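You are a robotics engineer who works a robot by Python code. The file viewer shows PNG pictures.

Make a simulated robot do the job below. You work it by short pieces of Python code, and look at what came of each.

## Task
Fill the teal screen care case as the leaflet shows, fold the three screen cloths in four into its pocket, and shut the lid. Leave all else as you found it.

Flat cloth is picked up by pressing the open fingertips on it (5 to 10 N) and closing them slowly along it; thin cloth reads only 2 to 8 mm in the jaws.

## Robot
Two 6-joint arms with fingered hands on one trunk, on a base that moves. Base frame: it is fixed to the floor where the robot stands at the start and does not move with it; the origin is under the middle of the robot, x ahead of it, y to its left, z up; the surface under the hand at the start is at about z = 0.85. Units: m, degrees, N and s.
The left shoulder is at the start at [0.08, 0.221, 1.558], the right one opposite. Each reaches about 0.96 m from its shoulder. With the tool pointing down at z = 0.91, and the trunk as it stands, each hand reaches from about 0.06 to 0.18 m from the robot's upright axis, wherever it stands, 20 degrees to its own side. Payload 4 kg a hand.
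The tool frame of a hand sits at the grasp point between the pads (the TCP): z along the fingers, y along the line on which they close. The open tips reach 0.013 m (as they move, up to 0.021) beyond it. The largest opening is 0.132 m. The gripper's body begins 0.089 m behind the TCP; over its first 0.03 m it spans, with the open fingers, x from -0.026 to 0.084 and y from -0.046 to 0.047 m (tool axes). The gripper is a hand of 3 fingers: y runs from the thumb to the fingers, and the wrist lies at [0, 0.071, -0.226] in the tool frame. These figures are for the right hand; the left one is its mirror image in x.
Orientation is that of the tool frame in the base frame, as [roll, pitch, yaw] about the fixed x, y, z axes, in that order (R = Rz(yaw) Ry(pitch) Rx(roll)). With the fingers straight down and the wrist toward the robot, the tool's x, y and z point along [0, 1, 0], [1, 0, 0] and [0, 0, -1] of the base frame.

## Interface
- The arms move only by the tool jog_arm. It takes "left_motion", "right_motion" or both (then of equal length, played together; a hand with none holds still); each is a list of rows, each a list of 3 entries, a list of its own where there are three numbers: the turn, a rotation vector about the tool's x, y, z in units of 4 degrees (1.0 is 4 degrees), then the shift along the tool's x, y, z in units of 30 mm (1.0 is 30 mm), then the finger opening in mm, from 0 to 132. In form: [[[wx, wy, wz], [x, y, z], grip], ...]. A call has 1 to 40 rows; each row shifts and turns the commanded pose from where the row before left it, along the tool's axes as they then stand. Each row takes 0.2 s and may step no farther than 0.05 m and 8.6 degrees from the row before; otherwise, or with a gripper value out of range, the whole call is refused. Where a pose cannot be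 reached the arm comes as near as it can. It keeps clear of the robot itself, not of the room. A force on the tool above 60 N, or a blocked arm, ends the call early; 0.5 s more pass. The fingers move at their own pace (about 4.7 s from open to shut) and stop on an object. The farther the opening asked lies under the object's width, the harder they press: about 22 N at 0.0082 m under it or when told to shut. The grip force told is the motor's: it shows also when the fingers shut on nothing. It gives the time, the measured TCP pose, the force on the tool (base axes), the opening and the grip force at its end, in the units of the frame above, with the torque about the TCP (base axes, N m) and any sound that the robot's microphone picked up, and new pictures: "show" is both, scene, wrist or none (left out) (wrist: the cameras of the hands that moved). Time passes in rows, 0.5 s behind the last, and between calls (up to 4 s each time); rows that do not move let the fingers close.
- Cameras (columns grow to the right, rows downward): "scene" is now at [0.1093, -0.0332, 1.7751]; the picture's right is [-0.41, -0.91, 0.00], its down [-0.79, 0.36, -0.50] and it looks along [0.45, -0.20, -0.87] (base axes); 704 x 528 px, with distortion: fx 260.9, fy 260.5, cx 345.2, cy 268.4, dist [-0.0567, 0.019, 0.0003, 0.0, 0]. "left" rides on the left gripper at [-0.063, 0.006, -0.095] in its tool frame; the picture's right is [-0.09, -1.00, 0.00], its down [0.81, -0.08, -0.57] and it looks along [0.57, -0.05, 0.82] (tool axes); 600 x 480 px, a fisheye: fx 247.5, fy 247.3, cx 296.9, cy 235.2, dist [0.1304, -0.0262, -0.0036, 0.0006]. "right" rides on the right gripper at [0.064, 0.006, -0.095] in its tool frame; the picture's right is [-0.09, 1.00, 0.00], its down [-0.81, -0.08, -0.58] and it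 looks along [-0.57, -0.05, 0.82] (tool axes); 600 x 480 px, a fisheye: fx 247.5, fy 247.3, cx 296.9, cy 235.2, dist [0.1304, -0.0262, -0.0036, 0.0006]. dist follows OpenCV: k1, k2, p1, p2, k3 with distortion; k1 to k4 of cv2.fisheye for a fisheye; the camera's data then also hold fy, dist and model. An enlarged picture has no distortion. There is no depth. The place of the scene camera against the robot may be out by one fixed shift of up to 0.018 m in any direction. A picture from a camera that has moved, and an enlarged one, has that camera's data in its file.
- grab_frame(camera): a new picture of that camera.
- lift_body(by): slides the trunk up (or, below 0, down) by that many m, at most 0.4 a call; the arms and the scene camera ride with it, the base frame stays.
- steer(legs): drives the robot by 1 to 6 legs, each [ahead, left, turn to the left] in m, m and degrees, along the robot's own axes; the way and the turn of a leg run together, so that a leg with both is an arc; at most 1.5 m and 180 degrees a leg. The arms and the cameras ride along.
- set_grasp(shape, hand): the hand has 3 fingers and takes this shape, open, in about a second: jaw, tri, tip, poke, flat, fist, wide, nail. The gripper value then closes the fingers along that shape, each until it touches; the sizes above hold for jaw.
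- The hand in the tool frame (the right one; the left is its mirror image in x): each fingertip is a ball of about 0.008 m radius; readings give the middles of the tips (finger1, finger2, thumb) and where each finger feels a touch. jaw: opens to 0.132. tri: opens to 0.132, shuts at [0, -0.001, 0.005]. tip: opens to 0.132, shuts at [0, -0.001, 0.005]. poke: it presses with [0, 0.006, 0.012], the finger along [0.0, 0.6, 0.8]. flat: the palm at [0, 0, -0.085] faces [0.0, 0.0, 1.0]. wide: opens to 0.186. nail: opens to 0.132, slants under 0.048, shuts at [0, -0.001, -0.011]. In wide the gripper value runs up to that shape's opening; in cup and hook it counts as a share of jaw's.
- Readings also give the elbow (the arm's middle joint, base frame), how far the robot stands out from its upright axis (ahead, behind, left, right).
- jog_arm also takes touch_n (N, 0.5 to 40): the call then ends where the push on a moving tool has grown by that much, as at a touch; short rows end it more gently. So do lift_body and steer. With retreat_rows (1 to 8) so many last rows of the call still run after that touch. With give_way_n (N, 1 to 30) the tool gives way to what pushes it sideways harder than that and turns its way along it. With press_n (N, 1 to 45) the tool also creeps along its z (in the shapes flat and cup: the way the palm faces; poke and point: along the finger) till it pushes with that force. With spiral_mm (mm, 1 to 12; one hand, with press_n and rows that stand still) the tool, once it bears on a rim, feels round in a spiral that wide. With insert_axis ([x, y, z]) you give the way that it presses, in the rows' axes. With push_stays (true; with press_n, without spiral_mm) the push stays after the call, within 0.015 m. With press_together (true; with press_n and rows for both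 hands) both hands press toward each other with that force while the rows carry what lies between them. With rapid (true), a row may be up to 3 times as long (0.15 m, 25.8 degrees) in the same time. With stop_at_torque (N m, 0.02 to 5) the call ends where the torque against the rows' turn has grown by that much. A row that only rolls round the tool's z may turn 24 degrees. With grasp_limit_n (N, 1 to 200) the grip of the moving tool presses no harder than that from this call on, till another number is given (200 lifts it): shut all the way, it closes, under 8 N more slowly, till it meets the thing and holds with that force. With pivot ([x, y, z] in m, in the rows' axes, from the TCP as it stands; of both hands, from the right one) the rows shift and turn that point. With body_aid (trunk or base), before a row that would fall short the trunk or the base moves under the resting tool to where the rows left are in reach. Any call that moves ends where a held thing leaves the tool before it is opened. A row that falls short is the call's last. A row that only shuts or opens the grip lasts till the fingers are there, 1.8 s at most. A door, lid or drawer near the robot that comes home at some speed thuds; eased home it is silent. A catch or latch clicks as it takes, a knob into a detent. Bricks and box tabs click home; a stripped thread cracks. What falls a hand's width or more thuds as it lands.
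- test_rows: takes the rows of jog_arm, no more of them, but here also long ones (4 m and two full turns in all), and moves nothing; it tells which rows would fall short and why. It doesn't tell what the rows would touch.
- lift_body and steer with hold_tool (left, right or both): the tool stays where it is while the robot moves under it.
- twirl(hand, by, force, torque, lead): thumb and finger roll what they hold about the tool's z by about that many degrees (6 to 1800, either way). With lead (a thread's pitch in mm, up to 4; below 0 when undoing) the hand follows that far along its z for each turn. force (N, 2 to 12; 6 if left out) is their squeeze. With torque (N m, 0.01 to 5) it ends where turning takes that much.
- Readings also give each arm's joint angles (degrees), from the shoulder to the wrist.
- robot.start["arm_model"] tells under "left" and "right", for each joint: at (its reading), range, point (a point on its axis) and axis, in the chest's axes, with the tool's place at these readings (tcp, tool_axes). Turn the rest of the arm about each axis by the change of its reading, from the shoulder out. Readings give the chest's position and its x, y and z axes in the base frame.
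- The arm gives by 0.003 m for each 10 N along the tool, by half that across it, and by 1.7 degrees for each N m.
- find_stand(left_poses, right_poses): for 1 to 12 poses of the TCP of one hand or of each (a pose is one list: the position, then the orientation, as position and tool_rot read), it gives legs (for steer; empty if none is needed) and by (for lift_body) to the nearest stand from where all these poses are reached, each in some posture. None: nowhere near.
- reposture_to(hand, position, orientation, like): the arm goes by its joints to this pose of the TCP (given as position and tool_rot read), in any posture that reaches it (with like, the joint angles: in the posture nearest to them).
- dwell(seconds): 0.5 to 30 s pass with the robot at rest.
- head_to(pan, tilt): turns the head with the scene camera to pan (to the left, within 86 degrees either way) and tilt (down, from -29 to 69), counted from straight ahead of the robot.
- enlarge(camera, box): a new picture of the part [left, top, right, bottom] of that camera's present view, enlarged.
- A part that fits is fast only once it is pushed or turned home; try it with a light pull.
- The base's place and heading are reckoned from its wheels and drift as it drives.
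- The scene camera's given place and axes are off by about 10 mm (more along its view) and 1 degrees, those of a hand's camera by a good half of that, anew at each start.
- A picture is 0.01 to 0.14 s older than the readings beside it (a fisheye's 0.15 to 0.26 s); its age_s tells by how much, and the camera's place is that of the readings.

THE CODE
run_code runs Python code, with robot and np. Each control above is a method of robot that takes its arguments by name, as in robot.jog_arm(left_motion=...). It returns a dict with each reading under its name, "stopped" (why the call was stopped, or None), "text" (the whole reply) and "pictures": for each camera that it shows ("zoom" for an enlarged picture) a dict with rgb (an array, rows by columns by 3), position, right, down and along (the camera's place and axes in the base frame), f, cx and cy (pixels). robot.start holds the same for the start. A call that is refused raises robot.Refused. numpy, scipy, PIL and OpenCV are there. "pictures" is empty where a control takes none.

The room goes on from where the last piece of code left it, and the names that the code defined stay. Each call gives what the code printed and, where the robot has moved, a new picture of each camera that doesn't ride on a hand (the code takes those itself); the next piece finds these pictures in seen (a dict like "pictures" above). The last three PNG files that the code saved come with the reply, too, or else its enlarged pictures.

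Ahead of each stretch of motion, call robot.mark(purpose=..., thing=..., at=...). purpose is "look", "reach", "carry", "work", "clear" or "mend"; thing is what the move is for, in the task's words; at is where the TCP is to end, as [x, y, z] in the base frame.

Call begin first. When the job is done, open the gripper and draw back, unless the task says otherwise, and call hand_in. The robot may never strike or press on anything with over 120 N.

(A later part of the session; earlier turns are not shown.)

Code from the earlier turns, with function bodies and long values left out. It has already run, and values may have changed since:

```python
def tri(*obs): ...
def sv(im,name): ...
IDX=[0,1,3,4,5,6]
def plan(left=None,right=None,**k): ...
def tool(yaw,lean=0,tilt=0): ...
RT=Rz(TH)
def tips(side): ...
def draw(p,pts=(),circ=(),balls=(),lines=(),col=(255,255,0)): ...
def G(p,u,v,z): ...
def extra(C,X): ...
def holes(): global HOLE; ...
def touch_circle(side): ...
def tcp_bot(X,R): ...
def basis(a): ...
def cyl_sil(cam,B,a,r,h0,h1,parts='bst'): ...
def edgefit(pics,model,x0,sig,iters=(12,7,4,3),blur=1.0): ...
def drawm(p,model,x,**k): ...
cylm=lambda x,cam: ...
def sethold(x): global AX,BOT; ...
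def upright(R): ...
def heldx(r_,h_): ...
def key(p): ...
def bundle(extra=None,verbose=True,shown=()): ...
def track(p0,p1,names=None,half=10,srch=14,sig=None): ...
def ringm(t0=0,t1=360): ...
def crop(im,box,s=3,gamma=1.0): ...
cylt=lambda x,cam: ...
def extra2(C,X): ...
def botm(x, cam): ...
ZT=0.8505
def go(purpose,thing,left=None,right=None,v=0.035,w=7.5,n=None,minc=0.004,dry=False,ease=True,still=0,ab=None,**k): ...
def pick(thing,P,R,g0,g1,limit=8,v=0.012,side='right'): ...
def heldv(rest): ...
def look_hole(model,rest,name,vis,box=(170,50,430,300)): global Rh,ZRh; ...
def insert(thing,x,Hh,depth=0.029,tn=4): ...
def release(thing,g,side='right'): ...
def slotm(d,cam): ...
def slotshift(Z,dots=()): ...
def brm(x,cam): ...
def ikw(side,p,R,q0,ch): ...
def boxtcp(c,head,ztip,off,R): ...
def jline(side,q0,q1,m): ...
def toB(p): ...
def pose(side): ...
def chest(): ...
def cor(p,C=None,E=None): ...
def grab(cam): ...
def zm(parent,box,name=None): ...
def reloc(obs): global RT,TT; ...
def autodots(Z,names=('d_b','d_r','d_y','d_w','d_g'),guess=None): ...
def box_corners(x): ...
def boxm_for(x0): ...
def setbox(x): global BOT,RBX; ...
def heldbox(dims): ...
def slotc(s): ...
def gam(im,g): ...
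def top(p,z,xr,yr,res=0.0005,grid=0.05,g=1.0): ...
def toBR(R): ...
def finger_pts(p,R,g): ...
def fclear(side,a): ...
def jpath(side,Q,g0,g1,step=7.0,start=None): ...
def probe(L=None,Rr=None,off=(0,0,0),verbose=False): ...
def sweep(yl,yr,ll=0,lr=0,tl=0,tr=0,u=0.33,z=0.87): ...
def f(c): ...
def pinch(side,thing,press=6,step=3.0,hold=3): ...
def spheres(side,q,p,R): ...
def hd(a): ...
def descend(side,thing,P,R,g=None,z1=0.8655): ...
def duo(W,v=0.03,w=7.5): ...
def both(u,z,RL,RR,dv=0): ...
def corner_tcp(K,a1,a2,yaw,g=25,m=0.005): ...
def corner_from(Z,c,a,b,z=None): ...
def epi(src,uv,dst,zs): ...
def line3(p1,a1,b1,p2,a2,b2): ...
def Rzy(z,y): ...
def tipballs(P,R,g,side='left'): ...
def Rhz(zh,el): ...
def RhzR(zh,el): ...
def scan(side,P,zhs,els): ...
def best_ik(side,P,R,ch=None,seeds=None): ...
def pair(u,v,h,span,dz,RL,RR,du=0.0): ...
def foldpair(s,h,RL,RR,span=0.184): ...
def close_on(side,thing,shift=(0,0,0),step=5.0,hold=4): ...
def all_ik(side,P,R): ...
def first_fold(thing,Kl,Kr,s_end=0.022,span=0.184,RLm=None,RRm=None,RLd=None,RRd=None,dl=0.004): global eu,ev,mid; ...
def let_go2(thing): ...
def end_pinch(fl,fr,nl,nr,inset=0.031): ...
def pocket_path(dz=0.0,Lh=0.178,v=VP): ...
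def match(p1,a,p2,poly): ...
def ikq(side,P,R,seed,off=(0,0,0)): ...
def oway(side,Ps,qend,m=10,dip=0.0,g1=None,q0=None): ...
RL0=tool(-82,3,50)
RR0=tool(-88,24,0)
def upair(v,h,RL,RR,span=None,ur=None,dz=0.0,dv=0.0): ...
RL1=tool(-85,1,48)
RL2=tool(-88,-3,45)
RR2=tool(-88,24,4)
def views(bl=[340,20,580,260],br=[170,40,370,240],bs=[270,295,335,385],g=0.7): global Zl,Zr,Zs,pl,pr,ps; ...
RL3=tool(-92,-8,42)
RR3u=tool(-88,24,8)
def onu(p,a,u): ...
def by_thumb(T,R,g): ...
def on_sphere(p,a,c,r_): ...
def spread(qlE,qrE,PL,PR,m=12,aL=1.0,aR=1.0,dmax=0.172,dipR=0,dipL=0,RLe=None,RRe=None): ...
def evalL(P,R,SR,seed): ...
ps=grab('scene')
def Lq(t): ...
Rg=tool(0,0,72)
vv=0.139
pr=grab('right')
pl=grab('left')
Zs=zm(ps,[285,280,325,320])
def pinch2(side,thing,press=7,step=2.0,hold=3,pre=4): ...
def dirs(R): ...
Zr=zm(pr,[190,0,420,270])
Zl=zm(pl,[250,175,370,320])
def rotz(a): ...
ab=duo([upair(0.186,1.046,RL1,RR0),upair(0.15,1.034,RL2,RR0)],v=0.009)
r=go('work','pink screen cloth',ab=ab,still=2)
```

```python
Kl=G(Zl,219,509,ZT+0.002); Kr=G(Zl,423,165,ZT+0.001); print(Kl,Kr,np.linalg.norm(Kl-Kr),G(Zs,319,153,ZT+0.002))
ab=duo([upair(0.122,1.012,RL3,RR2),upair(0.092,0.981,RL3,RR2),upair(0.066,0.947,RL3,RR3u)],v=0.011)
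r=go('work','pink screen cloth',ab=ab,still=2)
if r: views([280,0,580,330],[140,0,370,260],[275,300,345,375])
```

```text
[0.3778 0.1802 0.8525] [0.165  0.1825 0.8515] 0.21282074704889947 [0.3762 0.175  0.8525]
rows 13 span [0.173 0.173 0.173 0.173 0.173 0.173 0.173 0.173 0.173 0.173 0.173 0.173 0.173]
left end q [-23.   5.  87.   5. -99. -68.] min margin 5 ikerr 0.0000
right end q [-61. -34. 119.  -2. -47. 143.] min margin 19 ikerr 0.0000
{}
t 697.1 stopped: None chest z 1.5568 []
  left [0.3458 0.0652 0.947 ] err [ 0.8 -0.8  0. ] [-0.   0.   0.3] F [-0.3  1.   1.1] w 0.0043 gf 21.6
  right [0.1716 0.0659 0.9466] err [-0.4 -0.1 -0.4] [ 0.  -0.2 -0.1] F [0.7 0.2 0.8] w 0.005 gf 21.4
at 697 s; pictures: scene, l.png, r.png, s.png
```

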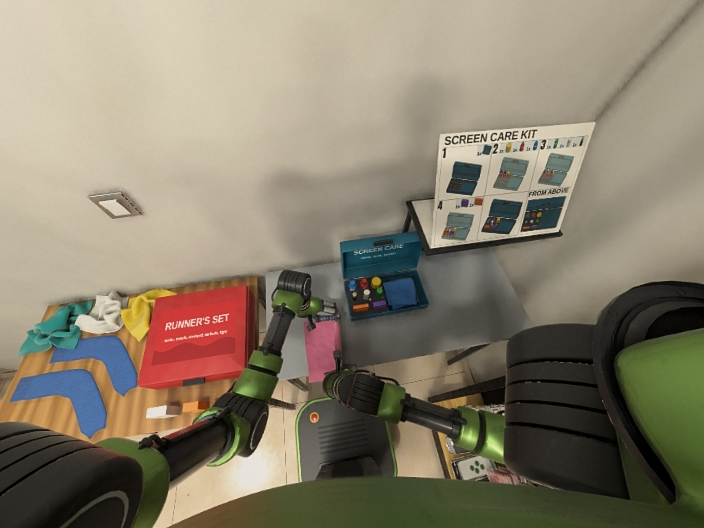

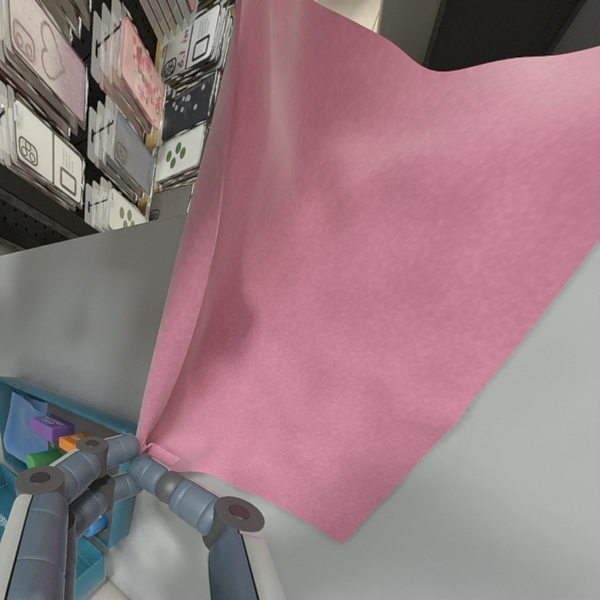

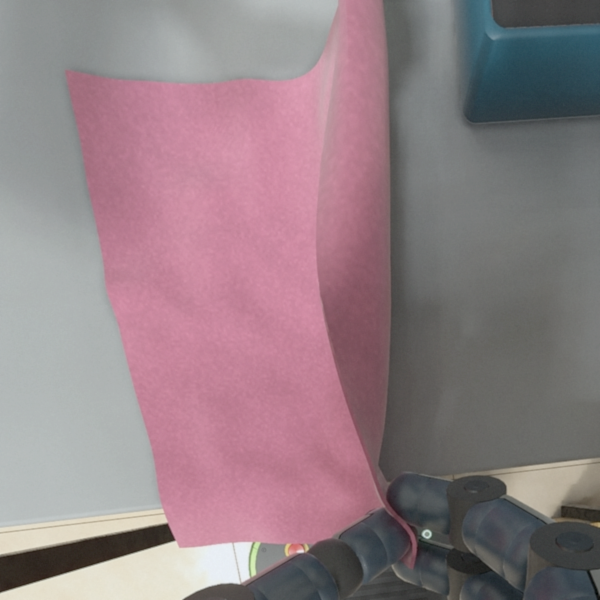

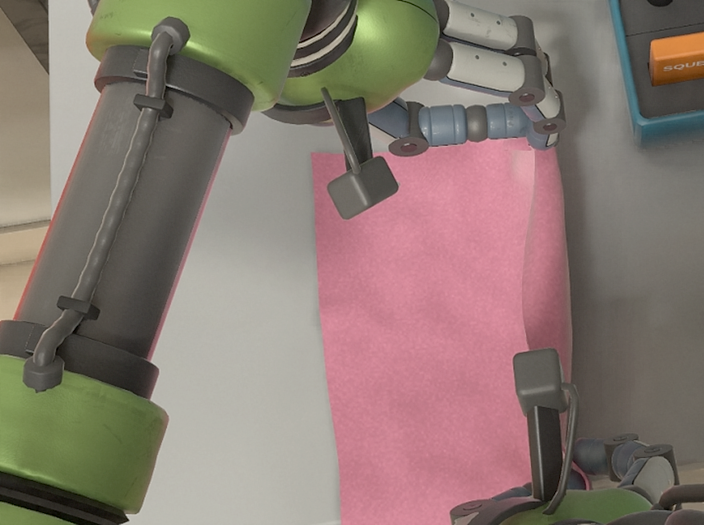

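```python
Kl_=[G(Zr,66,70,ZT+0.002),G(Zl,342,544,ZT+0.002),G(Zs,311,153,ZT+0.002)]; Kr_=G(Zr,178,547,ZT+0.0); print(np.round(Kl_,4),Kr_)
Kl=np.mean(Kl_,0); Kr=Kr_.copy(); e_=(Kl-Kr)/np.linalg.norm(Kl-Kr); print(Kl,Kr,np.linalg.norm(Kl-Kr))
RLm=tool(-94,-11,39); RLd=tool(-97,-14,35); RRm=tool(-87,24,11); RRd=tool(-86,25,17)
ab=first_fold('pink screen cloth',Kl-0.006*e_,Kr-0.006*e_,s_end=0.018,span=0.172,RLm=RLm,RRm=RRm,RLd=RLd,RRd=RRd,dl=0)
print([ (a[0].round(3),b[0].round(3)) for a,b in zip(ab['left'],ab['right'])][::3],ab['left'][-1][0],ab['right'][-1][0])
r=go('work','pink screen cloth',ab=ab,still=2,minc=0.002)
if r: views([200,0,560,340],[140,0,420,300],[275,300,345,385])
```

```text
[[0.3769 0.1781 0.8525]
 [0.3788 0.1814 0.8525]
 [0.3769 0.1789 0.8525]] [0.1666 0.1771 0.8505]
[0.3776 0.1795 0.8525] [0.1666 0.1771 0.8505] 0.2109658969647099
rows 13 span [0.174 0.173 0.172 0.172 0.172 0.172 0.172 0.172 0.172 0.172 0.173 0.173 0.174]
[(array([0.348, 0.07 , 0.946]), array([0.174, 0.07 , 0.946])), (array([0.353, 0.099, 0.935]), array([0.181, 0.097, 0.936])), (array([0.353, 0.124, 0.915]), array([0.181, 0.122, 0.915])), (array([0.352, 0.146, 0.892]), array([0.18 , 0.144, 0.892])), (array([0.353, 0.161, 0.876]), array([0.179, 0.159, 0.876]))] [0.3533 0.1612 0.8755] [0.1793 0.1592 0.8755]
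left end q [-13.   9.  70.  -3. -94. -84.] min margin 13 ikerr 0.0000
right end q [-74. -14.  94. -17. -51. 162.] min margin 10 ikerr 0.0000
{('left', 'table'): (0.019, 'thumbIP', 13), ('right', 'table'): (0.041, 'thumbIP', 13)}
t 700.4 stopped: None chest z 1.5568 []
  left [0.3532 0.1614 0.8752] err [-0.1  0.2 -0.3] [ 0.  -0.  -0.1] F [0.4 0.2 0.7] w 0.0043 gf 22.1
  right [0.1793 0.1597 0.8758] err [0.  0.5 0.3] [0.1 0.4 0.1] F [ 0.1 -0.4  0.7] w 0.005 gf 21.4
at 700 s; pictures: scene, l.png, r.png, s.png
```

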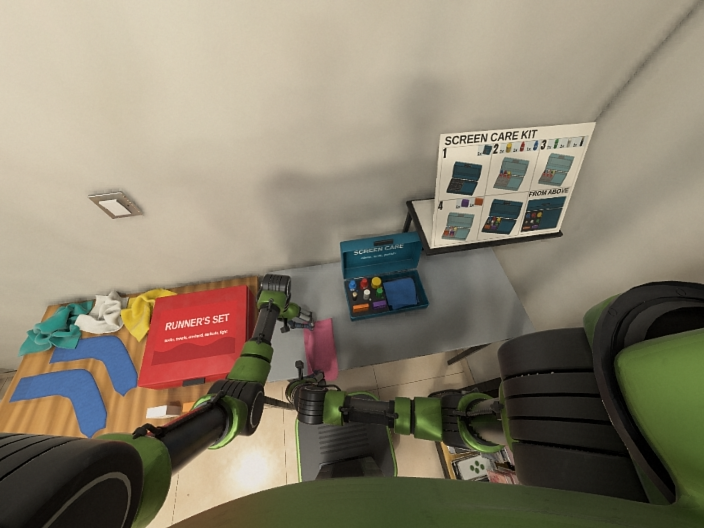

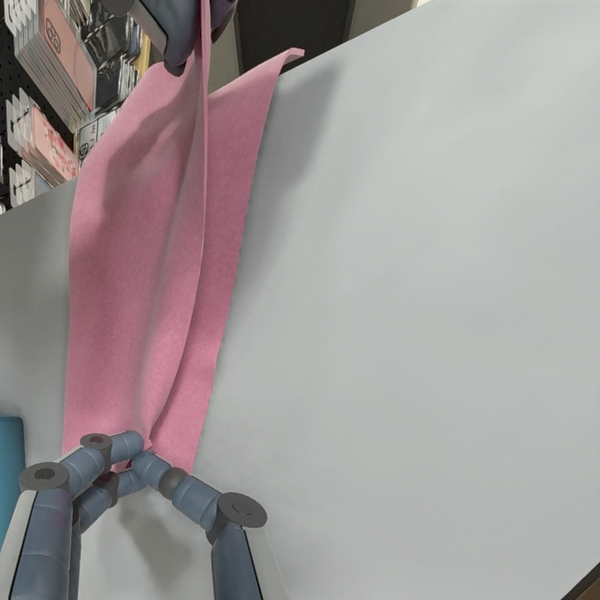

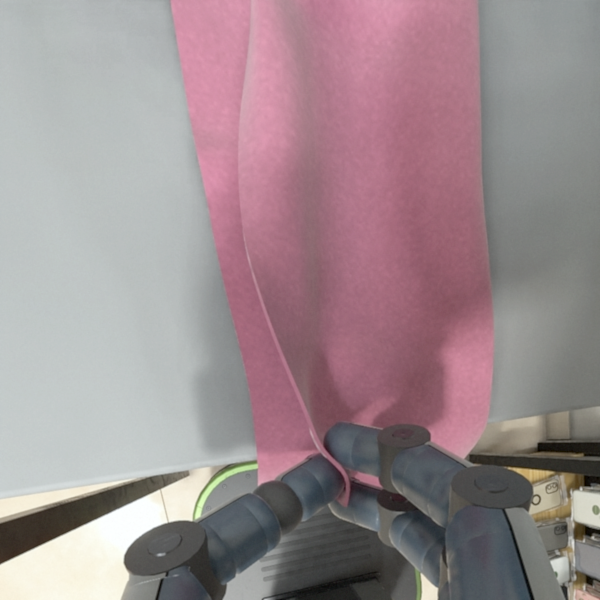

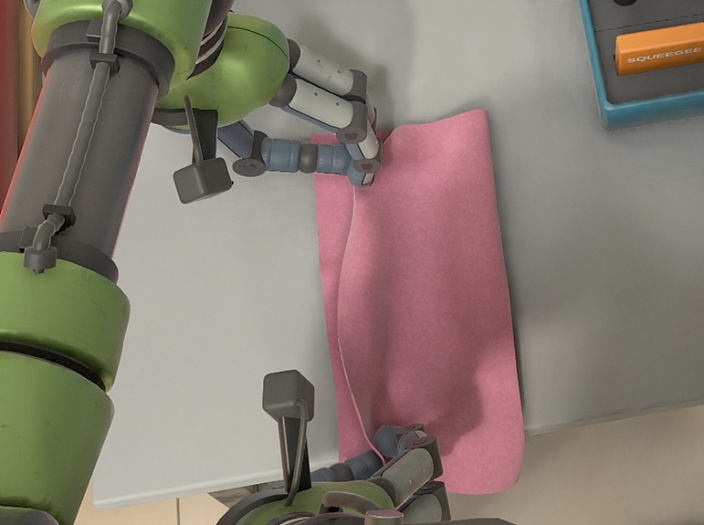

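```python
print(G(Zs,510,300,ZT+0.005),G(Zs,323,300,ZT+0.002))
r=let_go2('pink screen cloth')
views([200,0,560,340],[140,0,420,300],[285,305,350,390])
```

```text
[0.2586 0.0752 0.8555] [0.2765 0.183  0.8525]
left end q [ -10.   12.   81.   -5. -107.  -89.] min margin 8 ikerr 0.0000
right end q [-78. -16. 106. -17. -62. 164.] min margin 8 ikerr 0.0000
{('left', 'table'): (0.022, 'thumbIP', 1), ('right', 'table'): (0.045, 'thumbIP', 1), 'arms': (0.048, 'elbow', 'wrist', 10)}
t 704.0 stopped: None chest z 1.5568 []
  left [0.3875 0.1821 0.9554] err [-0.1  0.1 -0.1] [-0. -0.  0.] F [-0.5  0.4 -0.5] w 0.0215 gf 0.0
  right [0.1539 0.1647 0.9359] err [-0.3  0.2  0. ] [ 0. -0. -0.] F [ 0.1 -0.3  0. ] w 0.0224 gf 0.1
at 704 s; pictures: scene, l.png, r.png, s.png
```

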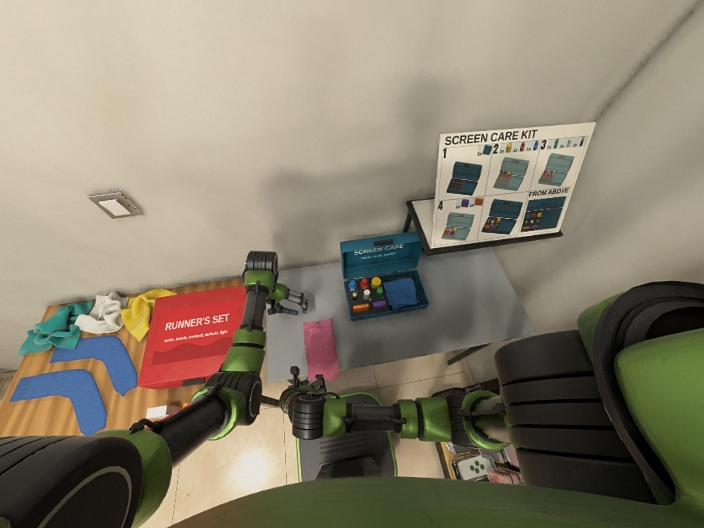

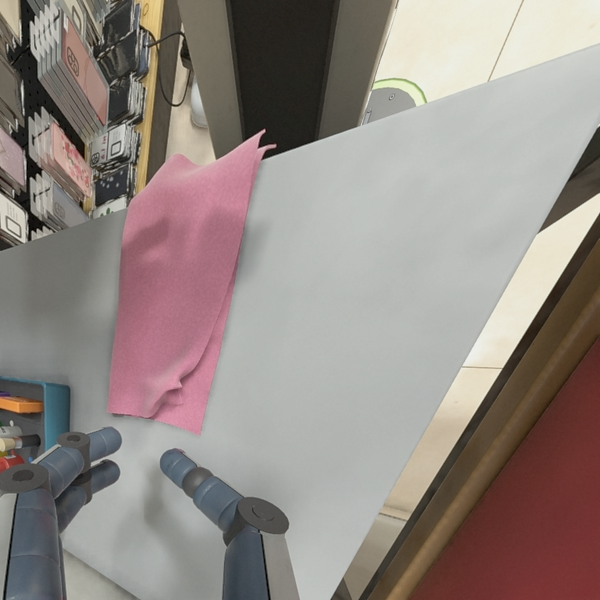

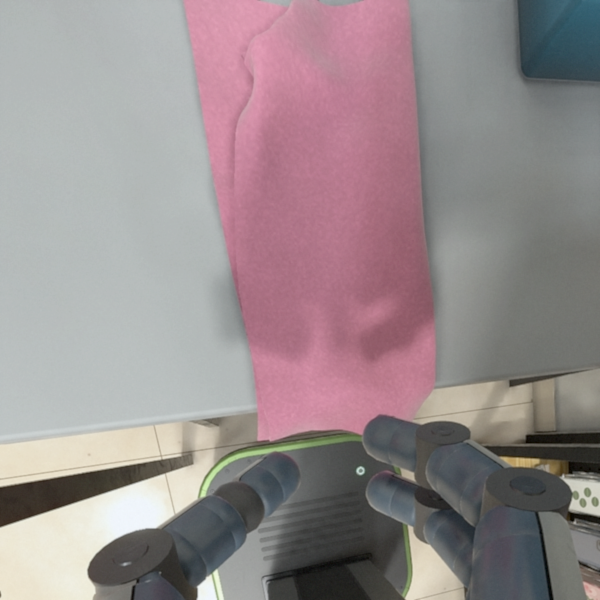

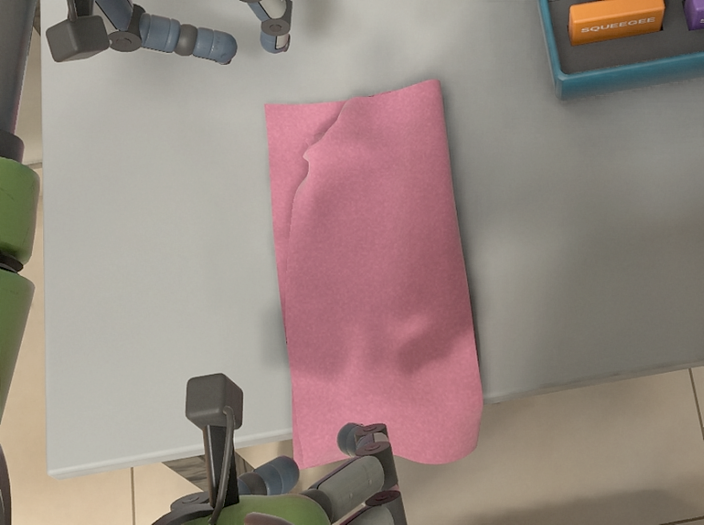

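```python
views([255,165,335,245],[190,0,290,70],[300,314,324,336],g=0.9)
def cs(im):
    a=im.astype(float); g=a.mean(2); lo,hi=np.percentile(g,[1,70]); return np.clip((a-lo*0.9)/(hi*1.1-lo*0.9)*255,0,255).astype(np.uint8)
sv(cs(Zl['rgb']),'l.png'); sv(cs(Zr['rgb']),'r.png'); sv(cs(Zs['rgb']),'s.png')
```

```text
at 704 s; pictures: l.png, r.png, s.png
```

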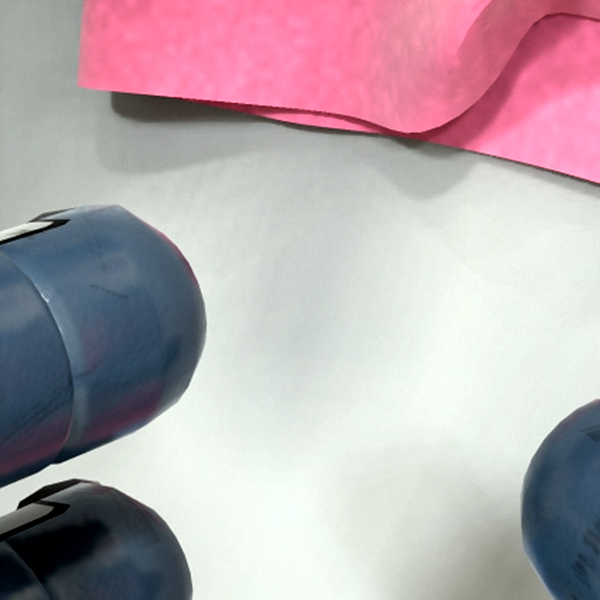

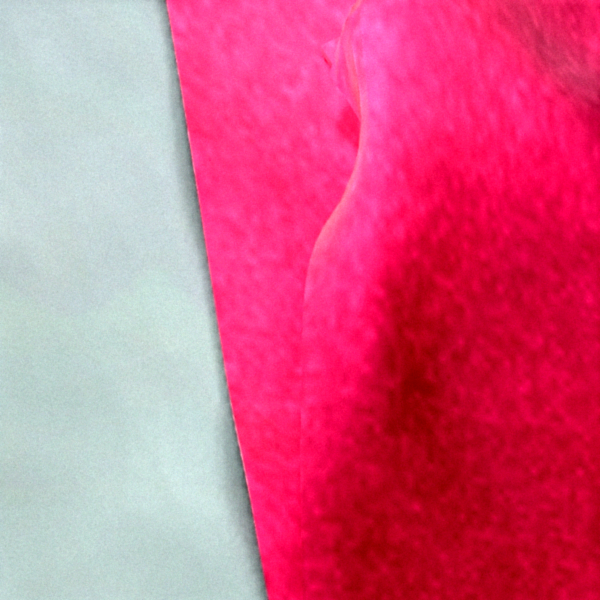

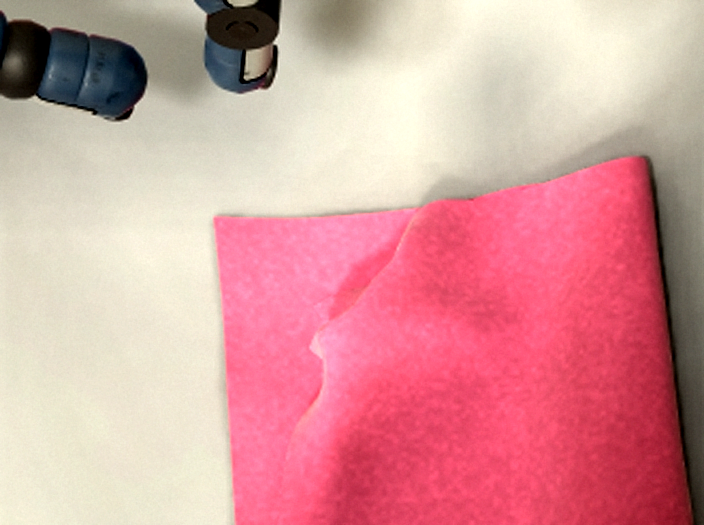

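```python
Zl=zm(pl,[290,130,380,205]); sv(gam(Zl['rgb'],1.1),'l.png')
Zl_=zm(pl,[318,148,358,188]); sv(gam(Zl_['rgb'],1.2),'r.png')
for a in [(215,215),(425,205),(310,345),(330,310),(290,450)]: print(a,G(Zs,*a,ZT+0.006))
```

```text
(215, 215) [0.3773 0.182  0.8565]
(425, 205) [0.3716 0.1301 0.8565]
(310, 345) [0.3407 0.1616 0.8565]
(330, 310) [0.3486 0.156  0.8565]
(290, 450) [0.3157 0.1686 0.8565]
at 704 s; pictures: l.png, r.png
```

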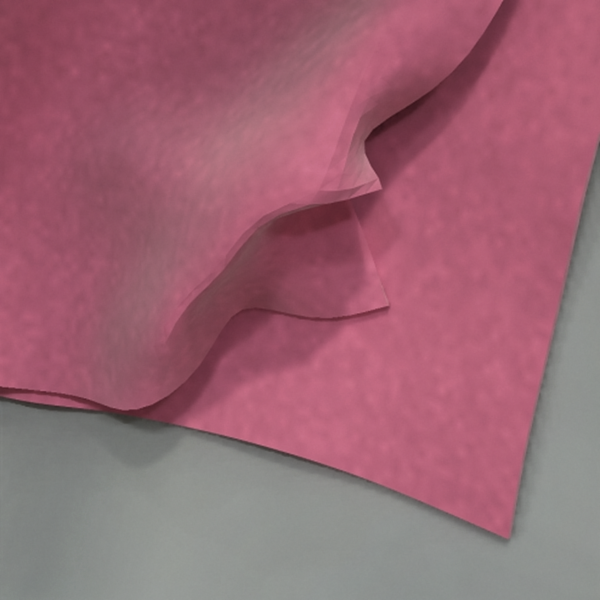

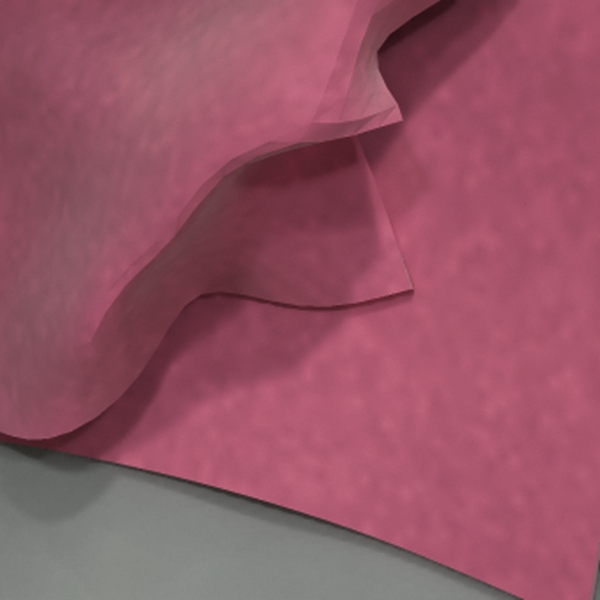

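```python
Zr=zm(pr,[235,150,375,270]); sv(gam(Zr['rgb'],0.9),'r.png')
Zs=zm(ps,[300,362,346,390]); sv(gam(Zs['rgb'],0.9),'s.png')
Zl=zm(pl,[280,20,400,110]); sv(gam(Zl['rgb'],0.9),'l.png')
```

```text
at 704 s; pictures: r.png, s.png, l.png
```

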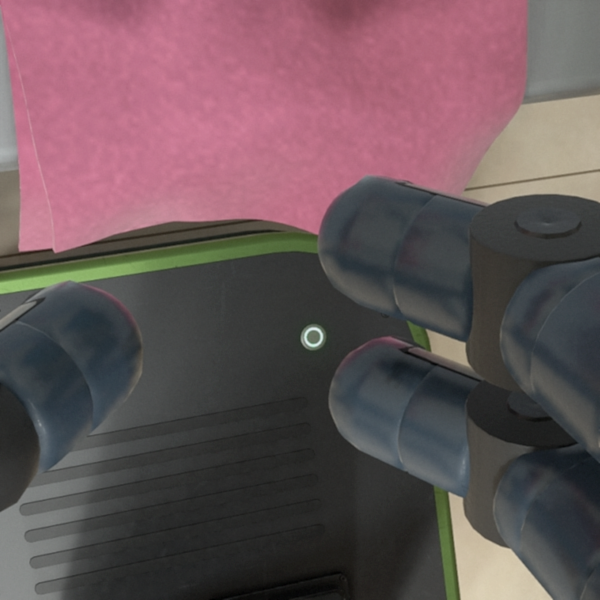

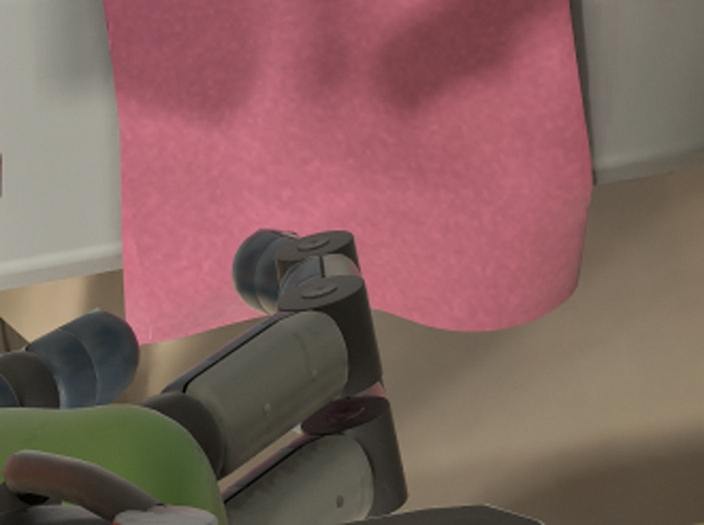

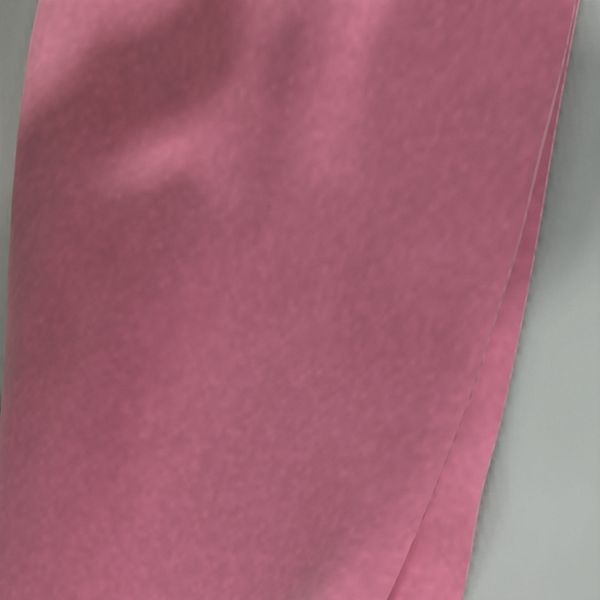

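```python
for a in [(20,250),(55,250),(180,221),(260,219),(315,232)]: print('r',a,[G(Zr,*a,z).round(4).tolist() for z in (0.852,0.844)])
for a in [(140,345),(250,320),(390,312),(480,331),(575,290)]: print('s',a,[G(Zs,*a,z).round(4).tolist() for z in (0.852,0.844)])
print('edge',G(Zs,60,282,ZT),G(Zs,650,175,ZT),G(Zr,5,171,ZT),G(Zr,570,97,ZT))
print('fold',G(Zs,590,170,ZT+0.006),'hem',G(Zs,122,230,ZT+0.002))
Zl=zm(pl,[300,0,420,20]); sv(gam(Zl['rgb'],0.9),'l.png')
print([k for k in ('Rg','Rp','vv') if k in globals()],dirs(Rg),vv)
```

```text
r (20, 250) [[0.171, 0.1873, 0.852], [0.171, 0.1872, 0.844]]
r (55, 250) [[0.17, 0.1806, 0.852], [0.17, 0.1803, 0.844]]
r (180, 221) [[0.1722, 0.155, 0.852], [0.1723, 0.1537, 0.844]]
r (260, 219) [[0.1703, 0.1383, 0.852], [0.1704, 0.1364, 0.844]]
r (315, 232) [[0.1661, 0.127, 0.852], [0.1659, 0.1246, 0.844]]
s (140, 345) [[0.167, 0.1795, 0.852], [0.1681, 0.1804, 0.844]]
s (250, 320) [[0.1683, 0.1547, 0.852], [0.1694, 0.1554, 0.844]]
s (390, 312) [[0.165, 0.1236, 0.852], [0.1661, 0.124, 0.844]]
s (480, 331) [[0.1579, 0.1042, 0.852], [0.1589, 0.1044, 0.844]]
s (575, 290) [[0.163, 0.082, 0.852], [0.164, 0.0821, 0.844]]
edge [0.1831 0.1963 0.8505] [0.1846 0.0616 0.8505] [0.1864 0.1874 0.8505] [0.187  0.0645 0.8505]
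fold [0.1869 0.075  0.8565] hem [0.1916 0.1814 0.8525]
['Rg', 'Rp', 'vv'] {'x': (90, 0), 'y': (0, 72), 'z': (0, -18)} 0.139
at 704 s; pictures: l.png
```

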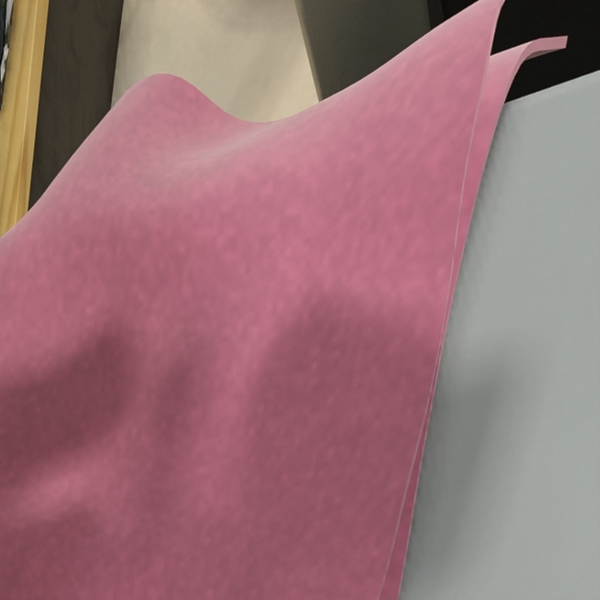

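```python
vv=0.129
P1=by_thumb([0.14,vv,0.812],Rg,46); q1,e=ikq('right',P1,Rg,[-98,-8,72,-30,-76,116]); print(P1,q1[IDX].round(),e)
Wr=oway('right',[pose('right')[0],[0.133,0.15,0.89],P1],q1,m=10,g1=46)
ab=plan(right=Wr,v=0.014,w=6)
print(min(c[2] for p,R,g in ab['right'] for c,_ in tipballs(p,R,g) if c[0]>0.152) if any(c[0]>0.152 for p,R,g in ab['right'] for c,_ in tipballs(p,R,g)) else None)
for p,R,g in ab['right'][::2]: print(np.round([c for c,_ in tipballs(p,R,g)],3).tolist())
r=go('reach','pink screen cloth',ab=ab,dry=True)
```

```text
[0.1458 0.129  0.8427] [-101.  -10.   71.  -33.  -71.  115.] 8.717464831289822e-08
0.8706564853037595
[[0.164, 0.144, 0.94], [0.142, 0.142, 0.929], [0.154, 0.182, 0.923]]
[[0.158, 0.143, 0.932], [0.137, 0.136, 0.92], [0.143, 0.179, 0.909]]
[[0.153, 0.142, 0.923], [0.135, 0.13, 0.912], [0.135, 0.174, 0.893]]
[[0.151, 0.141, 0.915], [0.136, 0.126, 0.905], [0.13, 0.169, 0.878]]
[[0.152, 0.141, 0.906], [0.139, 0.122, 0.897], [0.128, 0.162, 0.863]]
[[0.153, 0.141, 0.897], [0.143, 0.12, 0.89], [0.128, 0.154, 0.848]]
[[0.155, 0.141, 0.887], [0.149, 0.118, 0.883], [0.131, 0.145, 0.834]]
[[0.158, 0.141, 0.877], [0.156, 0.117, 0.875], [0.136, 0.135, 0.82]]
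[[0.16, 0.141, 0.871], [0.16, 0.117, 0.871], [0.14, 0.129, 0.812]]
right end q [-101.  -10.   71.  -33.  -71.  115.] min margin 6 ikerr 0.0000
{}
NOT RUN 0.07 17
at 704 s; pictures: scene
```

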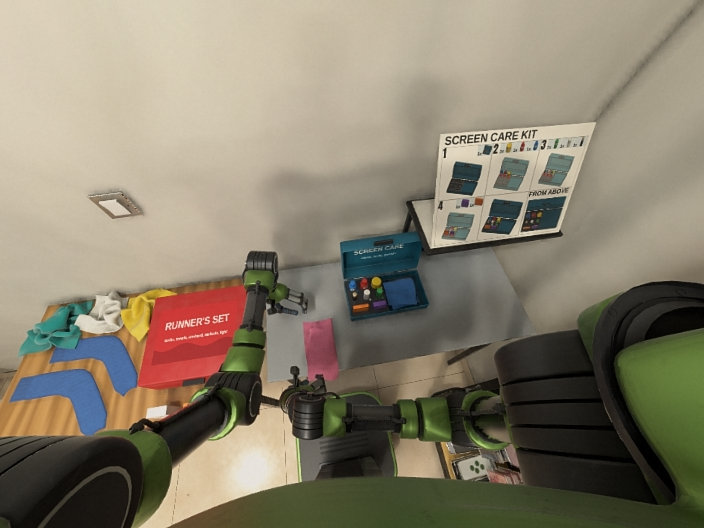

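```python
print(probe(None,[(a[0],a[1]) for a in ab['right']]))
r=go('reach','pink screen cloth',ab=ab,still=2)
if r: views([260,0,420,120],[190,100,410,320],[300,355,346,395],g=0.8)
```

```text
ok
right end q [-101.  -10.   71.  -33.  -71.  115.] min margin 6 ikerr 0.0000
{}
t 707.9 stopped: None chest z 1.5568 []
  right [0.146  0.1284 0.8426] err [ 0.2 -0.6 -0.1] [ 0.2 -0.1 -0.2] F [-0.   0.1  1.5] w 0.0429 gf 0.1
at 708 s; pictures: scene, l.png, r.png, s.png
```

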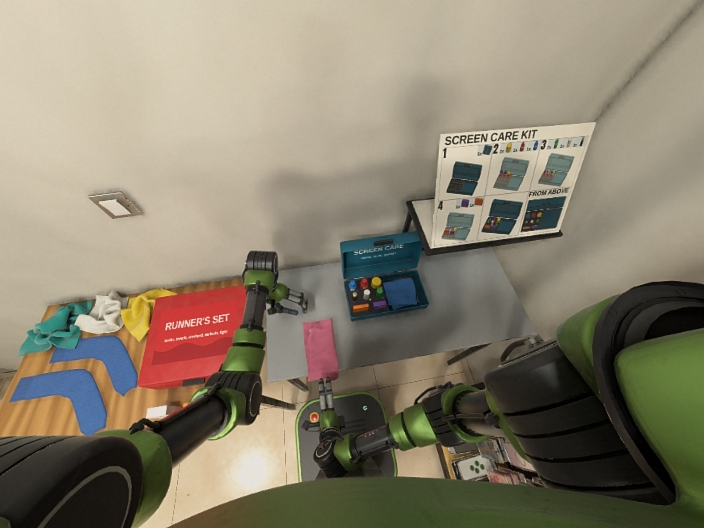

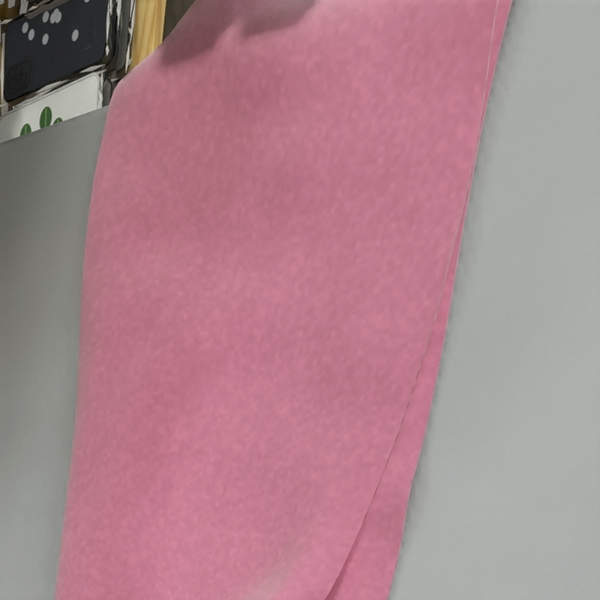

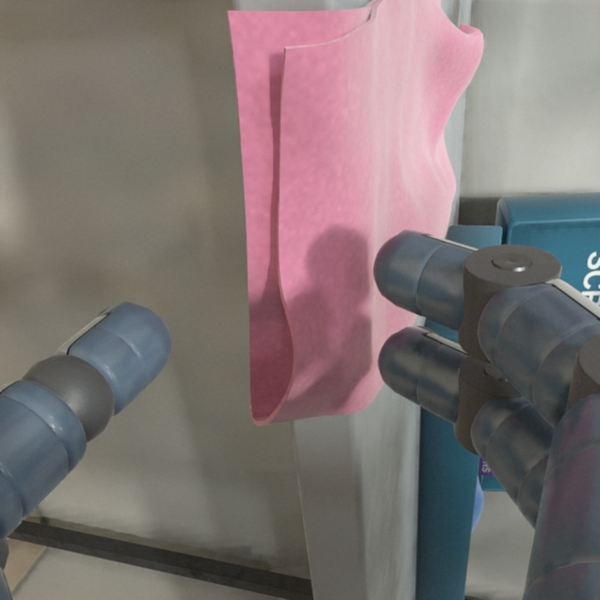

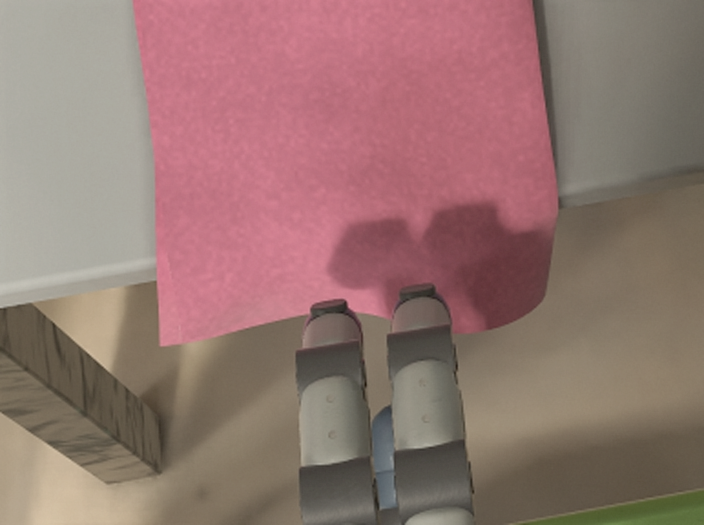

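```python
print('low corner',tri((cor(Zr),229,10),(cor(Zs),160,346)),'up corner',tri((cor(Zr),285,48),(cor(Zs),181,342)))
for a in [(240,150),(246,250),(249,330),(252,415)]: print('low',a,[onu(Zr,a,u).tolist() for u in (0.168,0.178)])
for a in [(280,150),(280,280),(290,340),(290,390)]: print('up',a,match(Zr,a,Zs,[(181,342),(250,325),(305,312),(370,315),(450,332),(500,328),(545,300)]))
print('table bottom edge',onu(Zr,(296,430),0.187),onu(Zr,(311,590),0.187),'top',onu(Zr,(360,430),0.187),onu(Zr,(368,590),0.187))
B_=[]
for T,g in [((0.166,vv,0.810),52),((0.179,vv,0.813),52),((0.176,vv,0.830),44)]: B_+= [(np.array(T),0.008)]
sv(draw(Zr,balls=B_),'r.png')
```

```text
low corner (array([0.17  , 0.1854, 0.8325]), [0.0008, 0.0008]) up corner (array([0.1686, 0.1786, 0.8435]), [0.0008, 0.0008])
low (240, 150) [[0.168, 0.1608, 0.8318], [0.178, 0.158, 0.8275]]
low (246, 250) [[0.168, 0.1378, 0.8297], [0.178, 0.1331, 0.8253]]
low (249, 330) [[0.168, 0.1154, 0.8273], [0.178, 0.1088, 0.8226]]
low (252, 415) [[0.168, 0.0863, 0.824], [0.178, 0.0773, 0.8191]]
up (280, 150) (array([0.1703, 0.1599, 0.8399]), [0.0001, 0.0001])
up (280, 280) (array([0.1684, 0.1301, 0.8372]), [0.0001, 0.0001])
up (290, 340) (array([0.1634, 0.1163, 0.8399]), [0.0001, 0.0001])
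up (290, 390) (array([0.1599, 0.1035, 0.8397]), [0.0001, 0.0001])
table bottom edge [0.187  0.0651 0.8297] [ 0.187  -0.0234  0.828 ] top [0.187  0.0687 0.8512] [ 0.187  -0.0153  0.8522]
at 708 s; pictures: r.png
```

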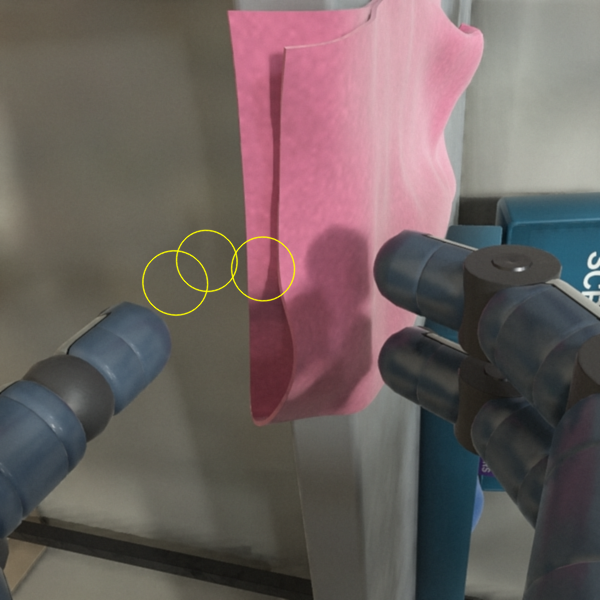

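```python
Wr=[(by_thumb([0.166,vv,0.809],Rg,52),Rg,52),(by_thumb([0.182,vv,0.812],Rg,52),Rg,52),(by_thumb([0.1785,vv,0.823],Rg,48),Rg,48),(by_thumb([0.175,vv,0.832],Rg,42),Rg,42)]
r=go('reach','pink screen cloth',right=Wr,v=0.006,minc=-0.02,touch_n=4,still=2)
if r: views([260,0,420,120],[190,120,410,340],[300,355,346,395],g=0.8); print(tips('right'))
```

```text
right end q [-93. -12.  76. -34. -70. 107.] min margin 7 ikerr 0.0000
{('right', 'table'): (0.041, 'thumbIP', 8)}
t 711.2 stopped: None chest z 1.5568 []
  right [0.1804 0.1296 0.8615] err [0.2 0.6 0.7] [-0.3  0.1  0.1] F [ 0.3 -0.5  0.9] w 0.0429 gf 0.0
[[0.1938 0.1417 0.8868]
 [0.1942 0.1179 0.8882]
 [0.175  0.1293 0.8317]]
at 711 s; pictures: scene, l.png, r.png, s.png
```

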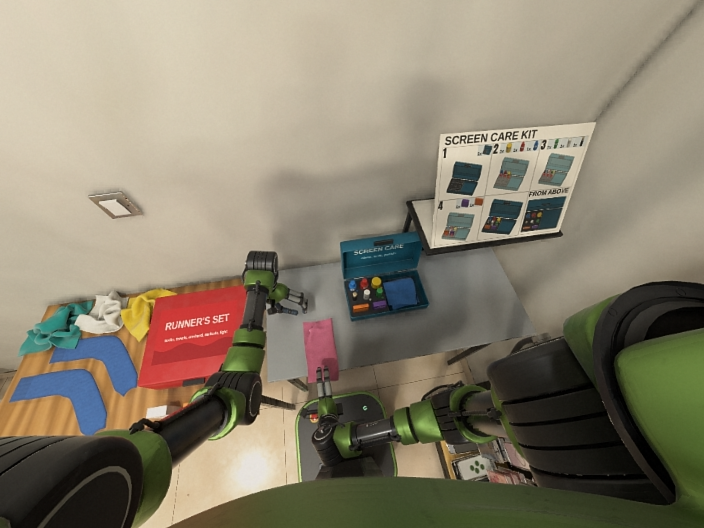

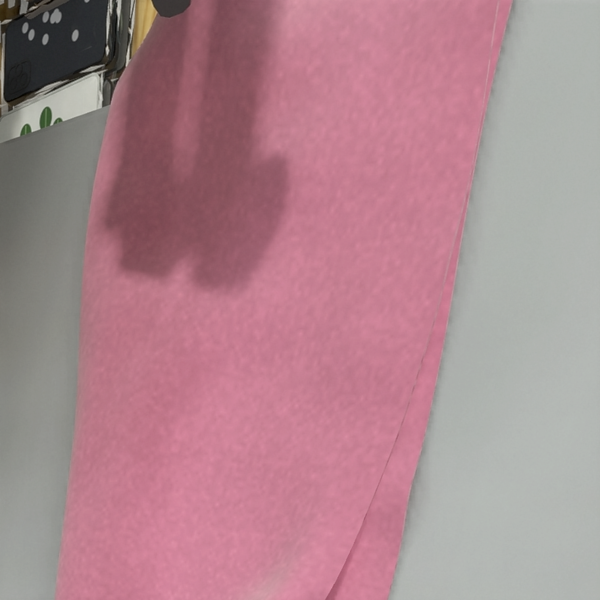

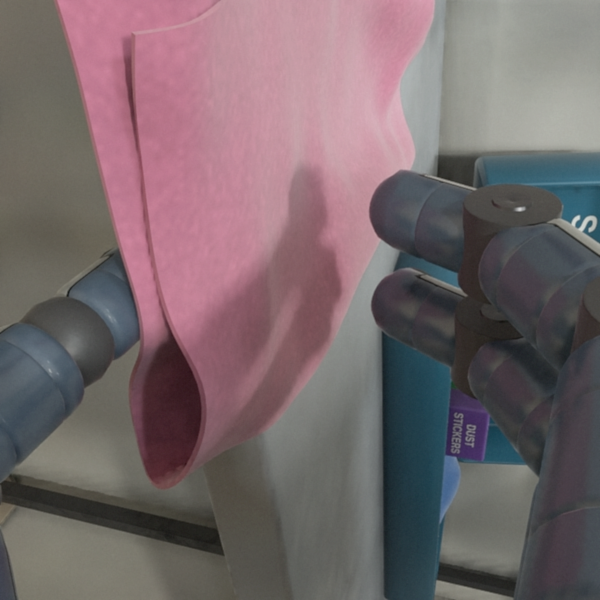

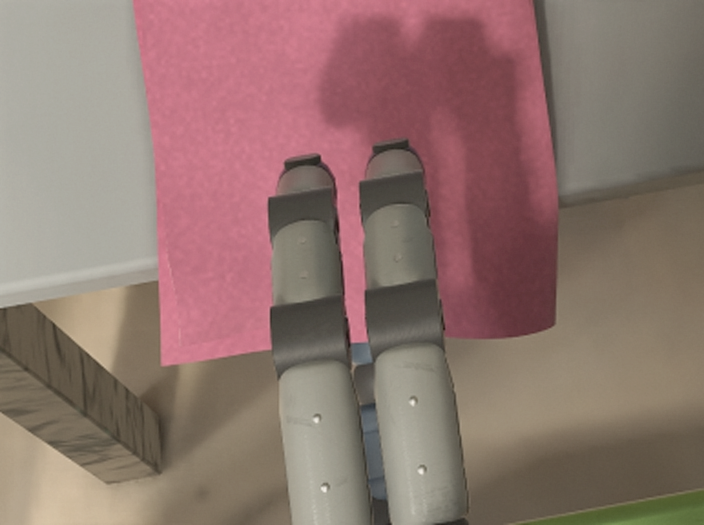

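```python
p,R=pose('right')
r=close_on('right','pink screen cloth',shift=R.T@np.array([-0.005,0,0]),step=5.0,hold=4)
print(pose('right')[0],(RT@r['right_force']).round(1),tips('right'))
views([260,0,420,120],[200,140,400,340],[300,355,346,395],g=0.8)
```

```text
closed None 0.0066 21.8
[0.1753 0.1291 0.8612] [ 0.5 -0.5  1.1] [[0.1801 0.1417 0.8659]
 [0.18   0.117  0.8663]
 [0.1748 0.1287 0.8565]]
at 715 s; pictures: scene, l.png, r.png, s.png
```

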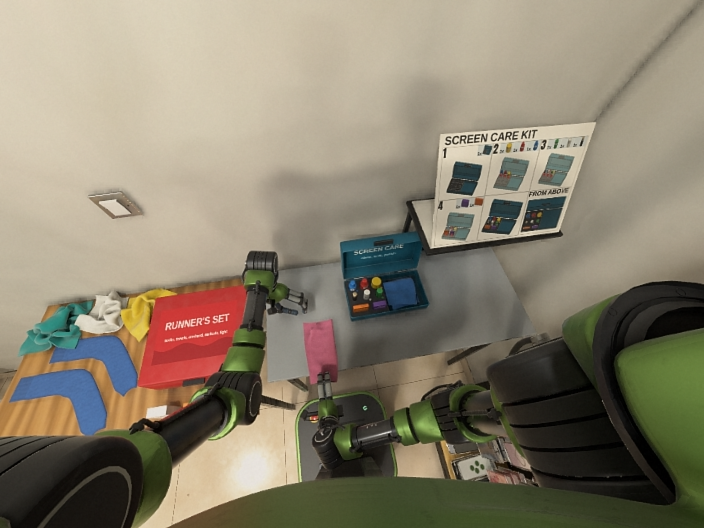

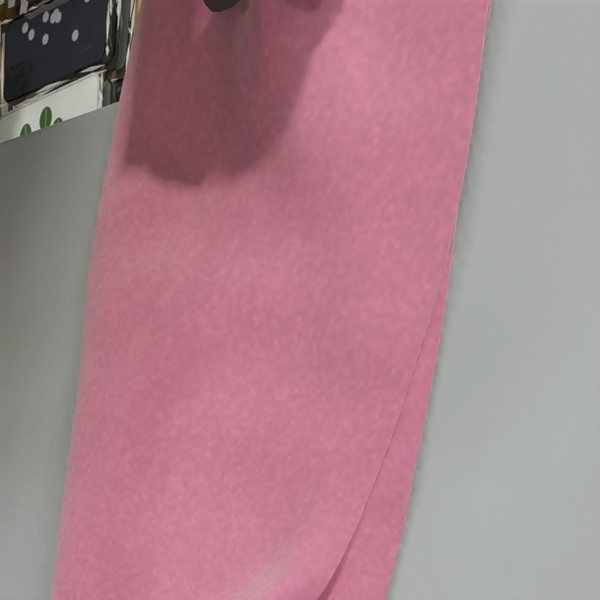

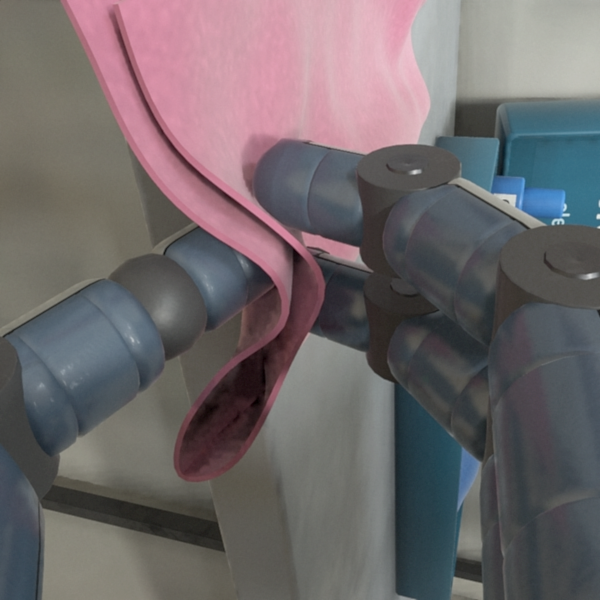

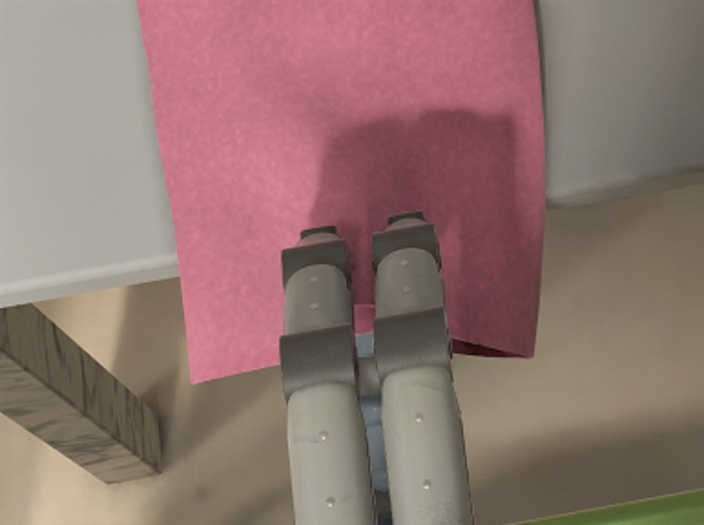

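```python
Wr=[([0.186,0.128,0.92],tool(0,0,64),0),([0.232,0.108,1.012],tool(0,-1,56),0),([0.285,0.055,1.085],tool(0,-3,50),0)]
r=go('carry','pink screen cloth',right=Wr,v=0.015,w=5,still=3)
if r: views([120,0,400,220],[60,40,400,380],[305,305,370,370],g=0.8)
```

```text
right end q [ -49.  -20.  132.  -10. -107.   46.] min margin 8 ikerr 0.0000
{}
t 719.9 stopped: None chest z 1.5568 []
  right [0.2835 0.0549 1.0859] err [-1.5 -0.1  0.9] [ 0.1 -0.6 -0.3] F [-0.3  0.2  0.5] w 0.0066 gf 22.2
at 720 s; pictures: scene, l.png, r.png, s.png
```

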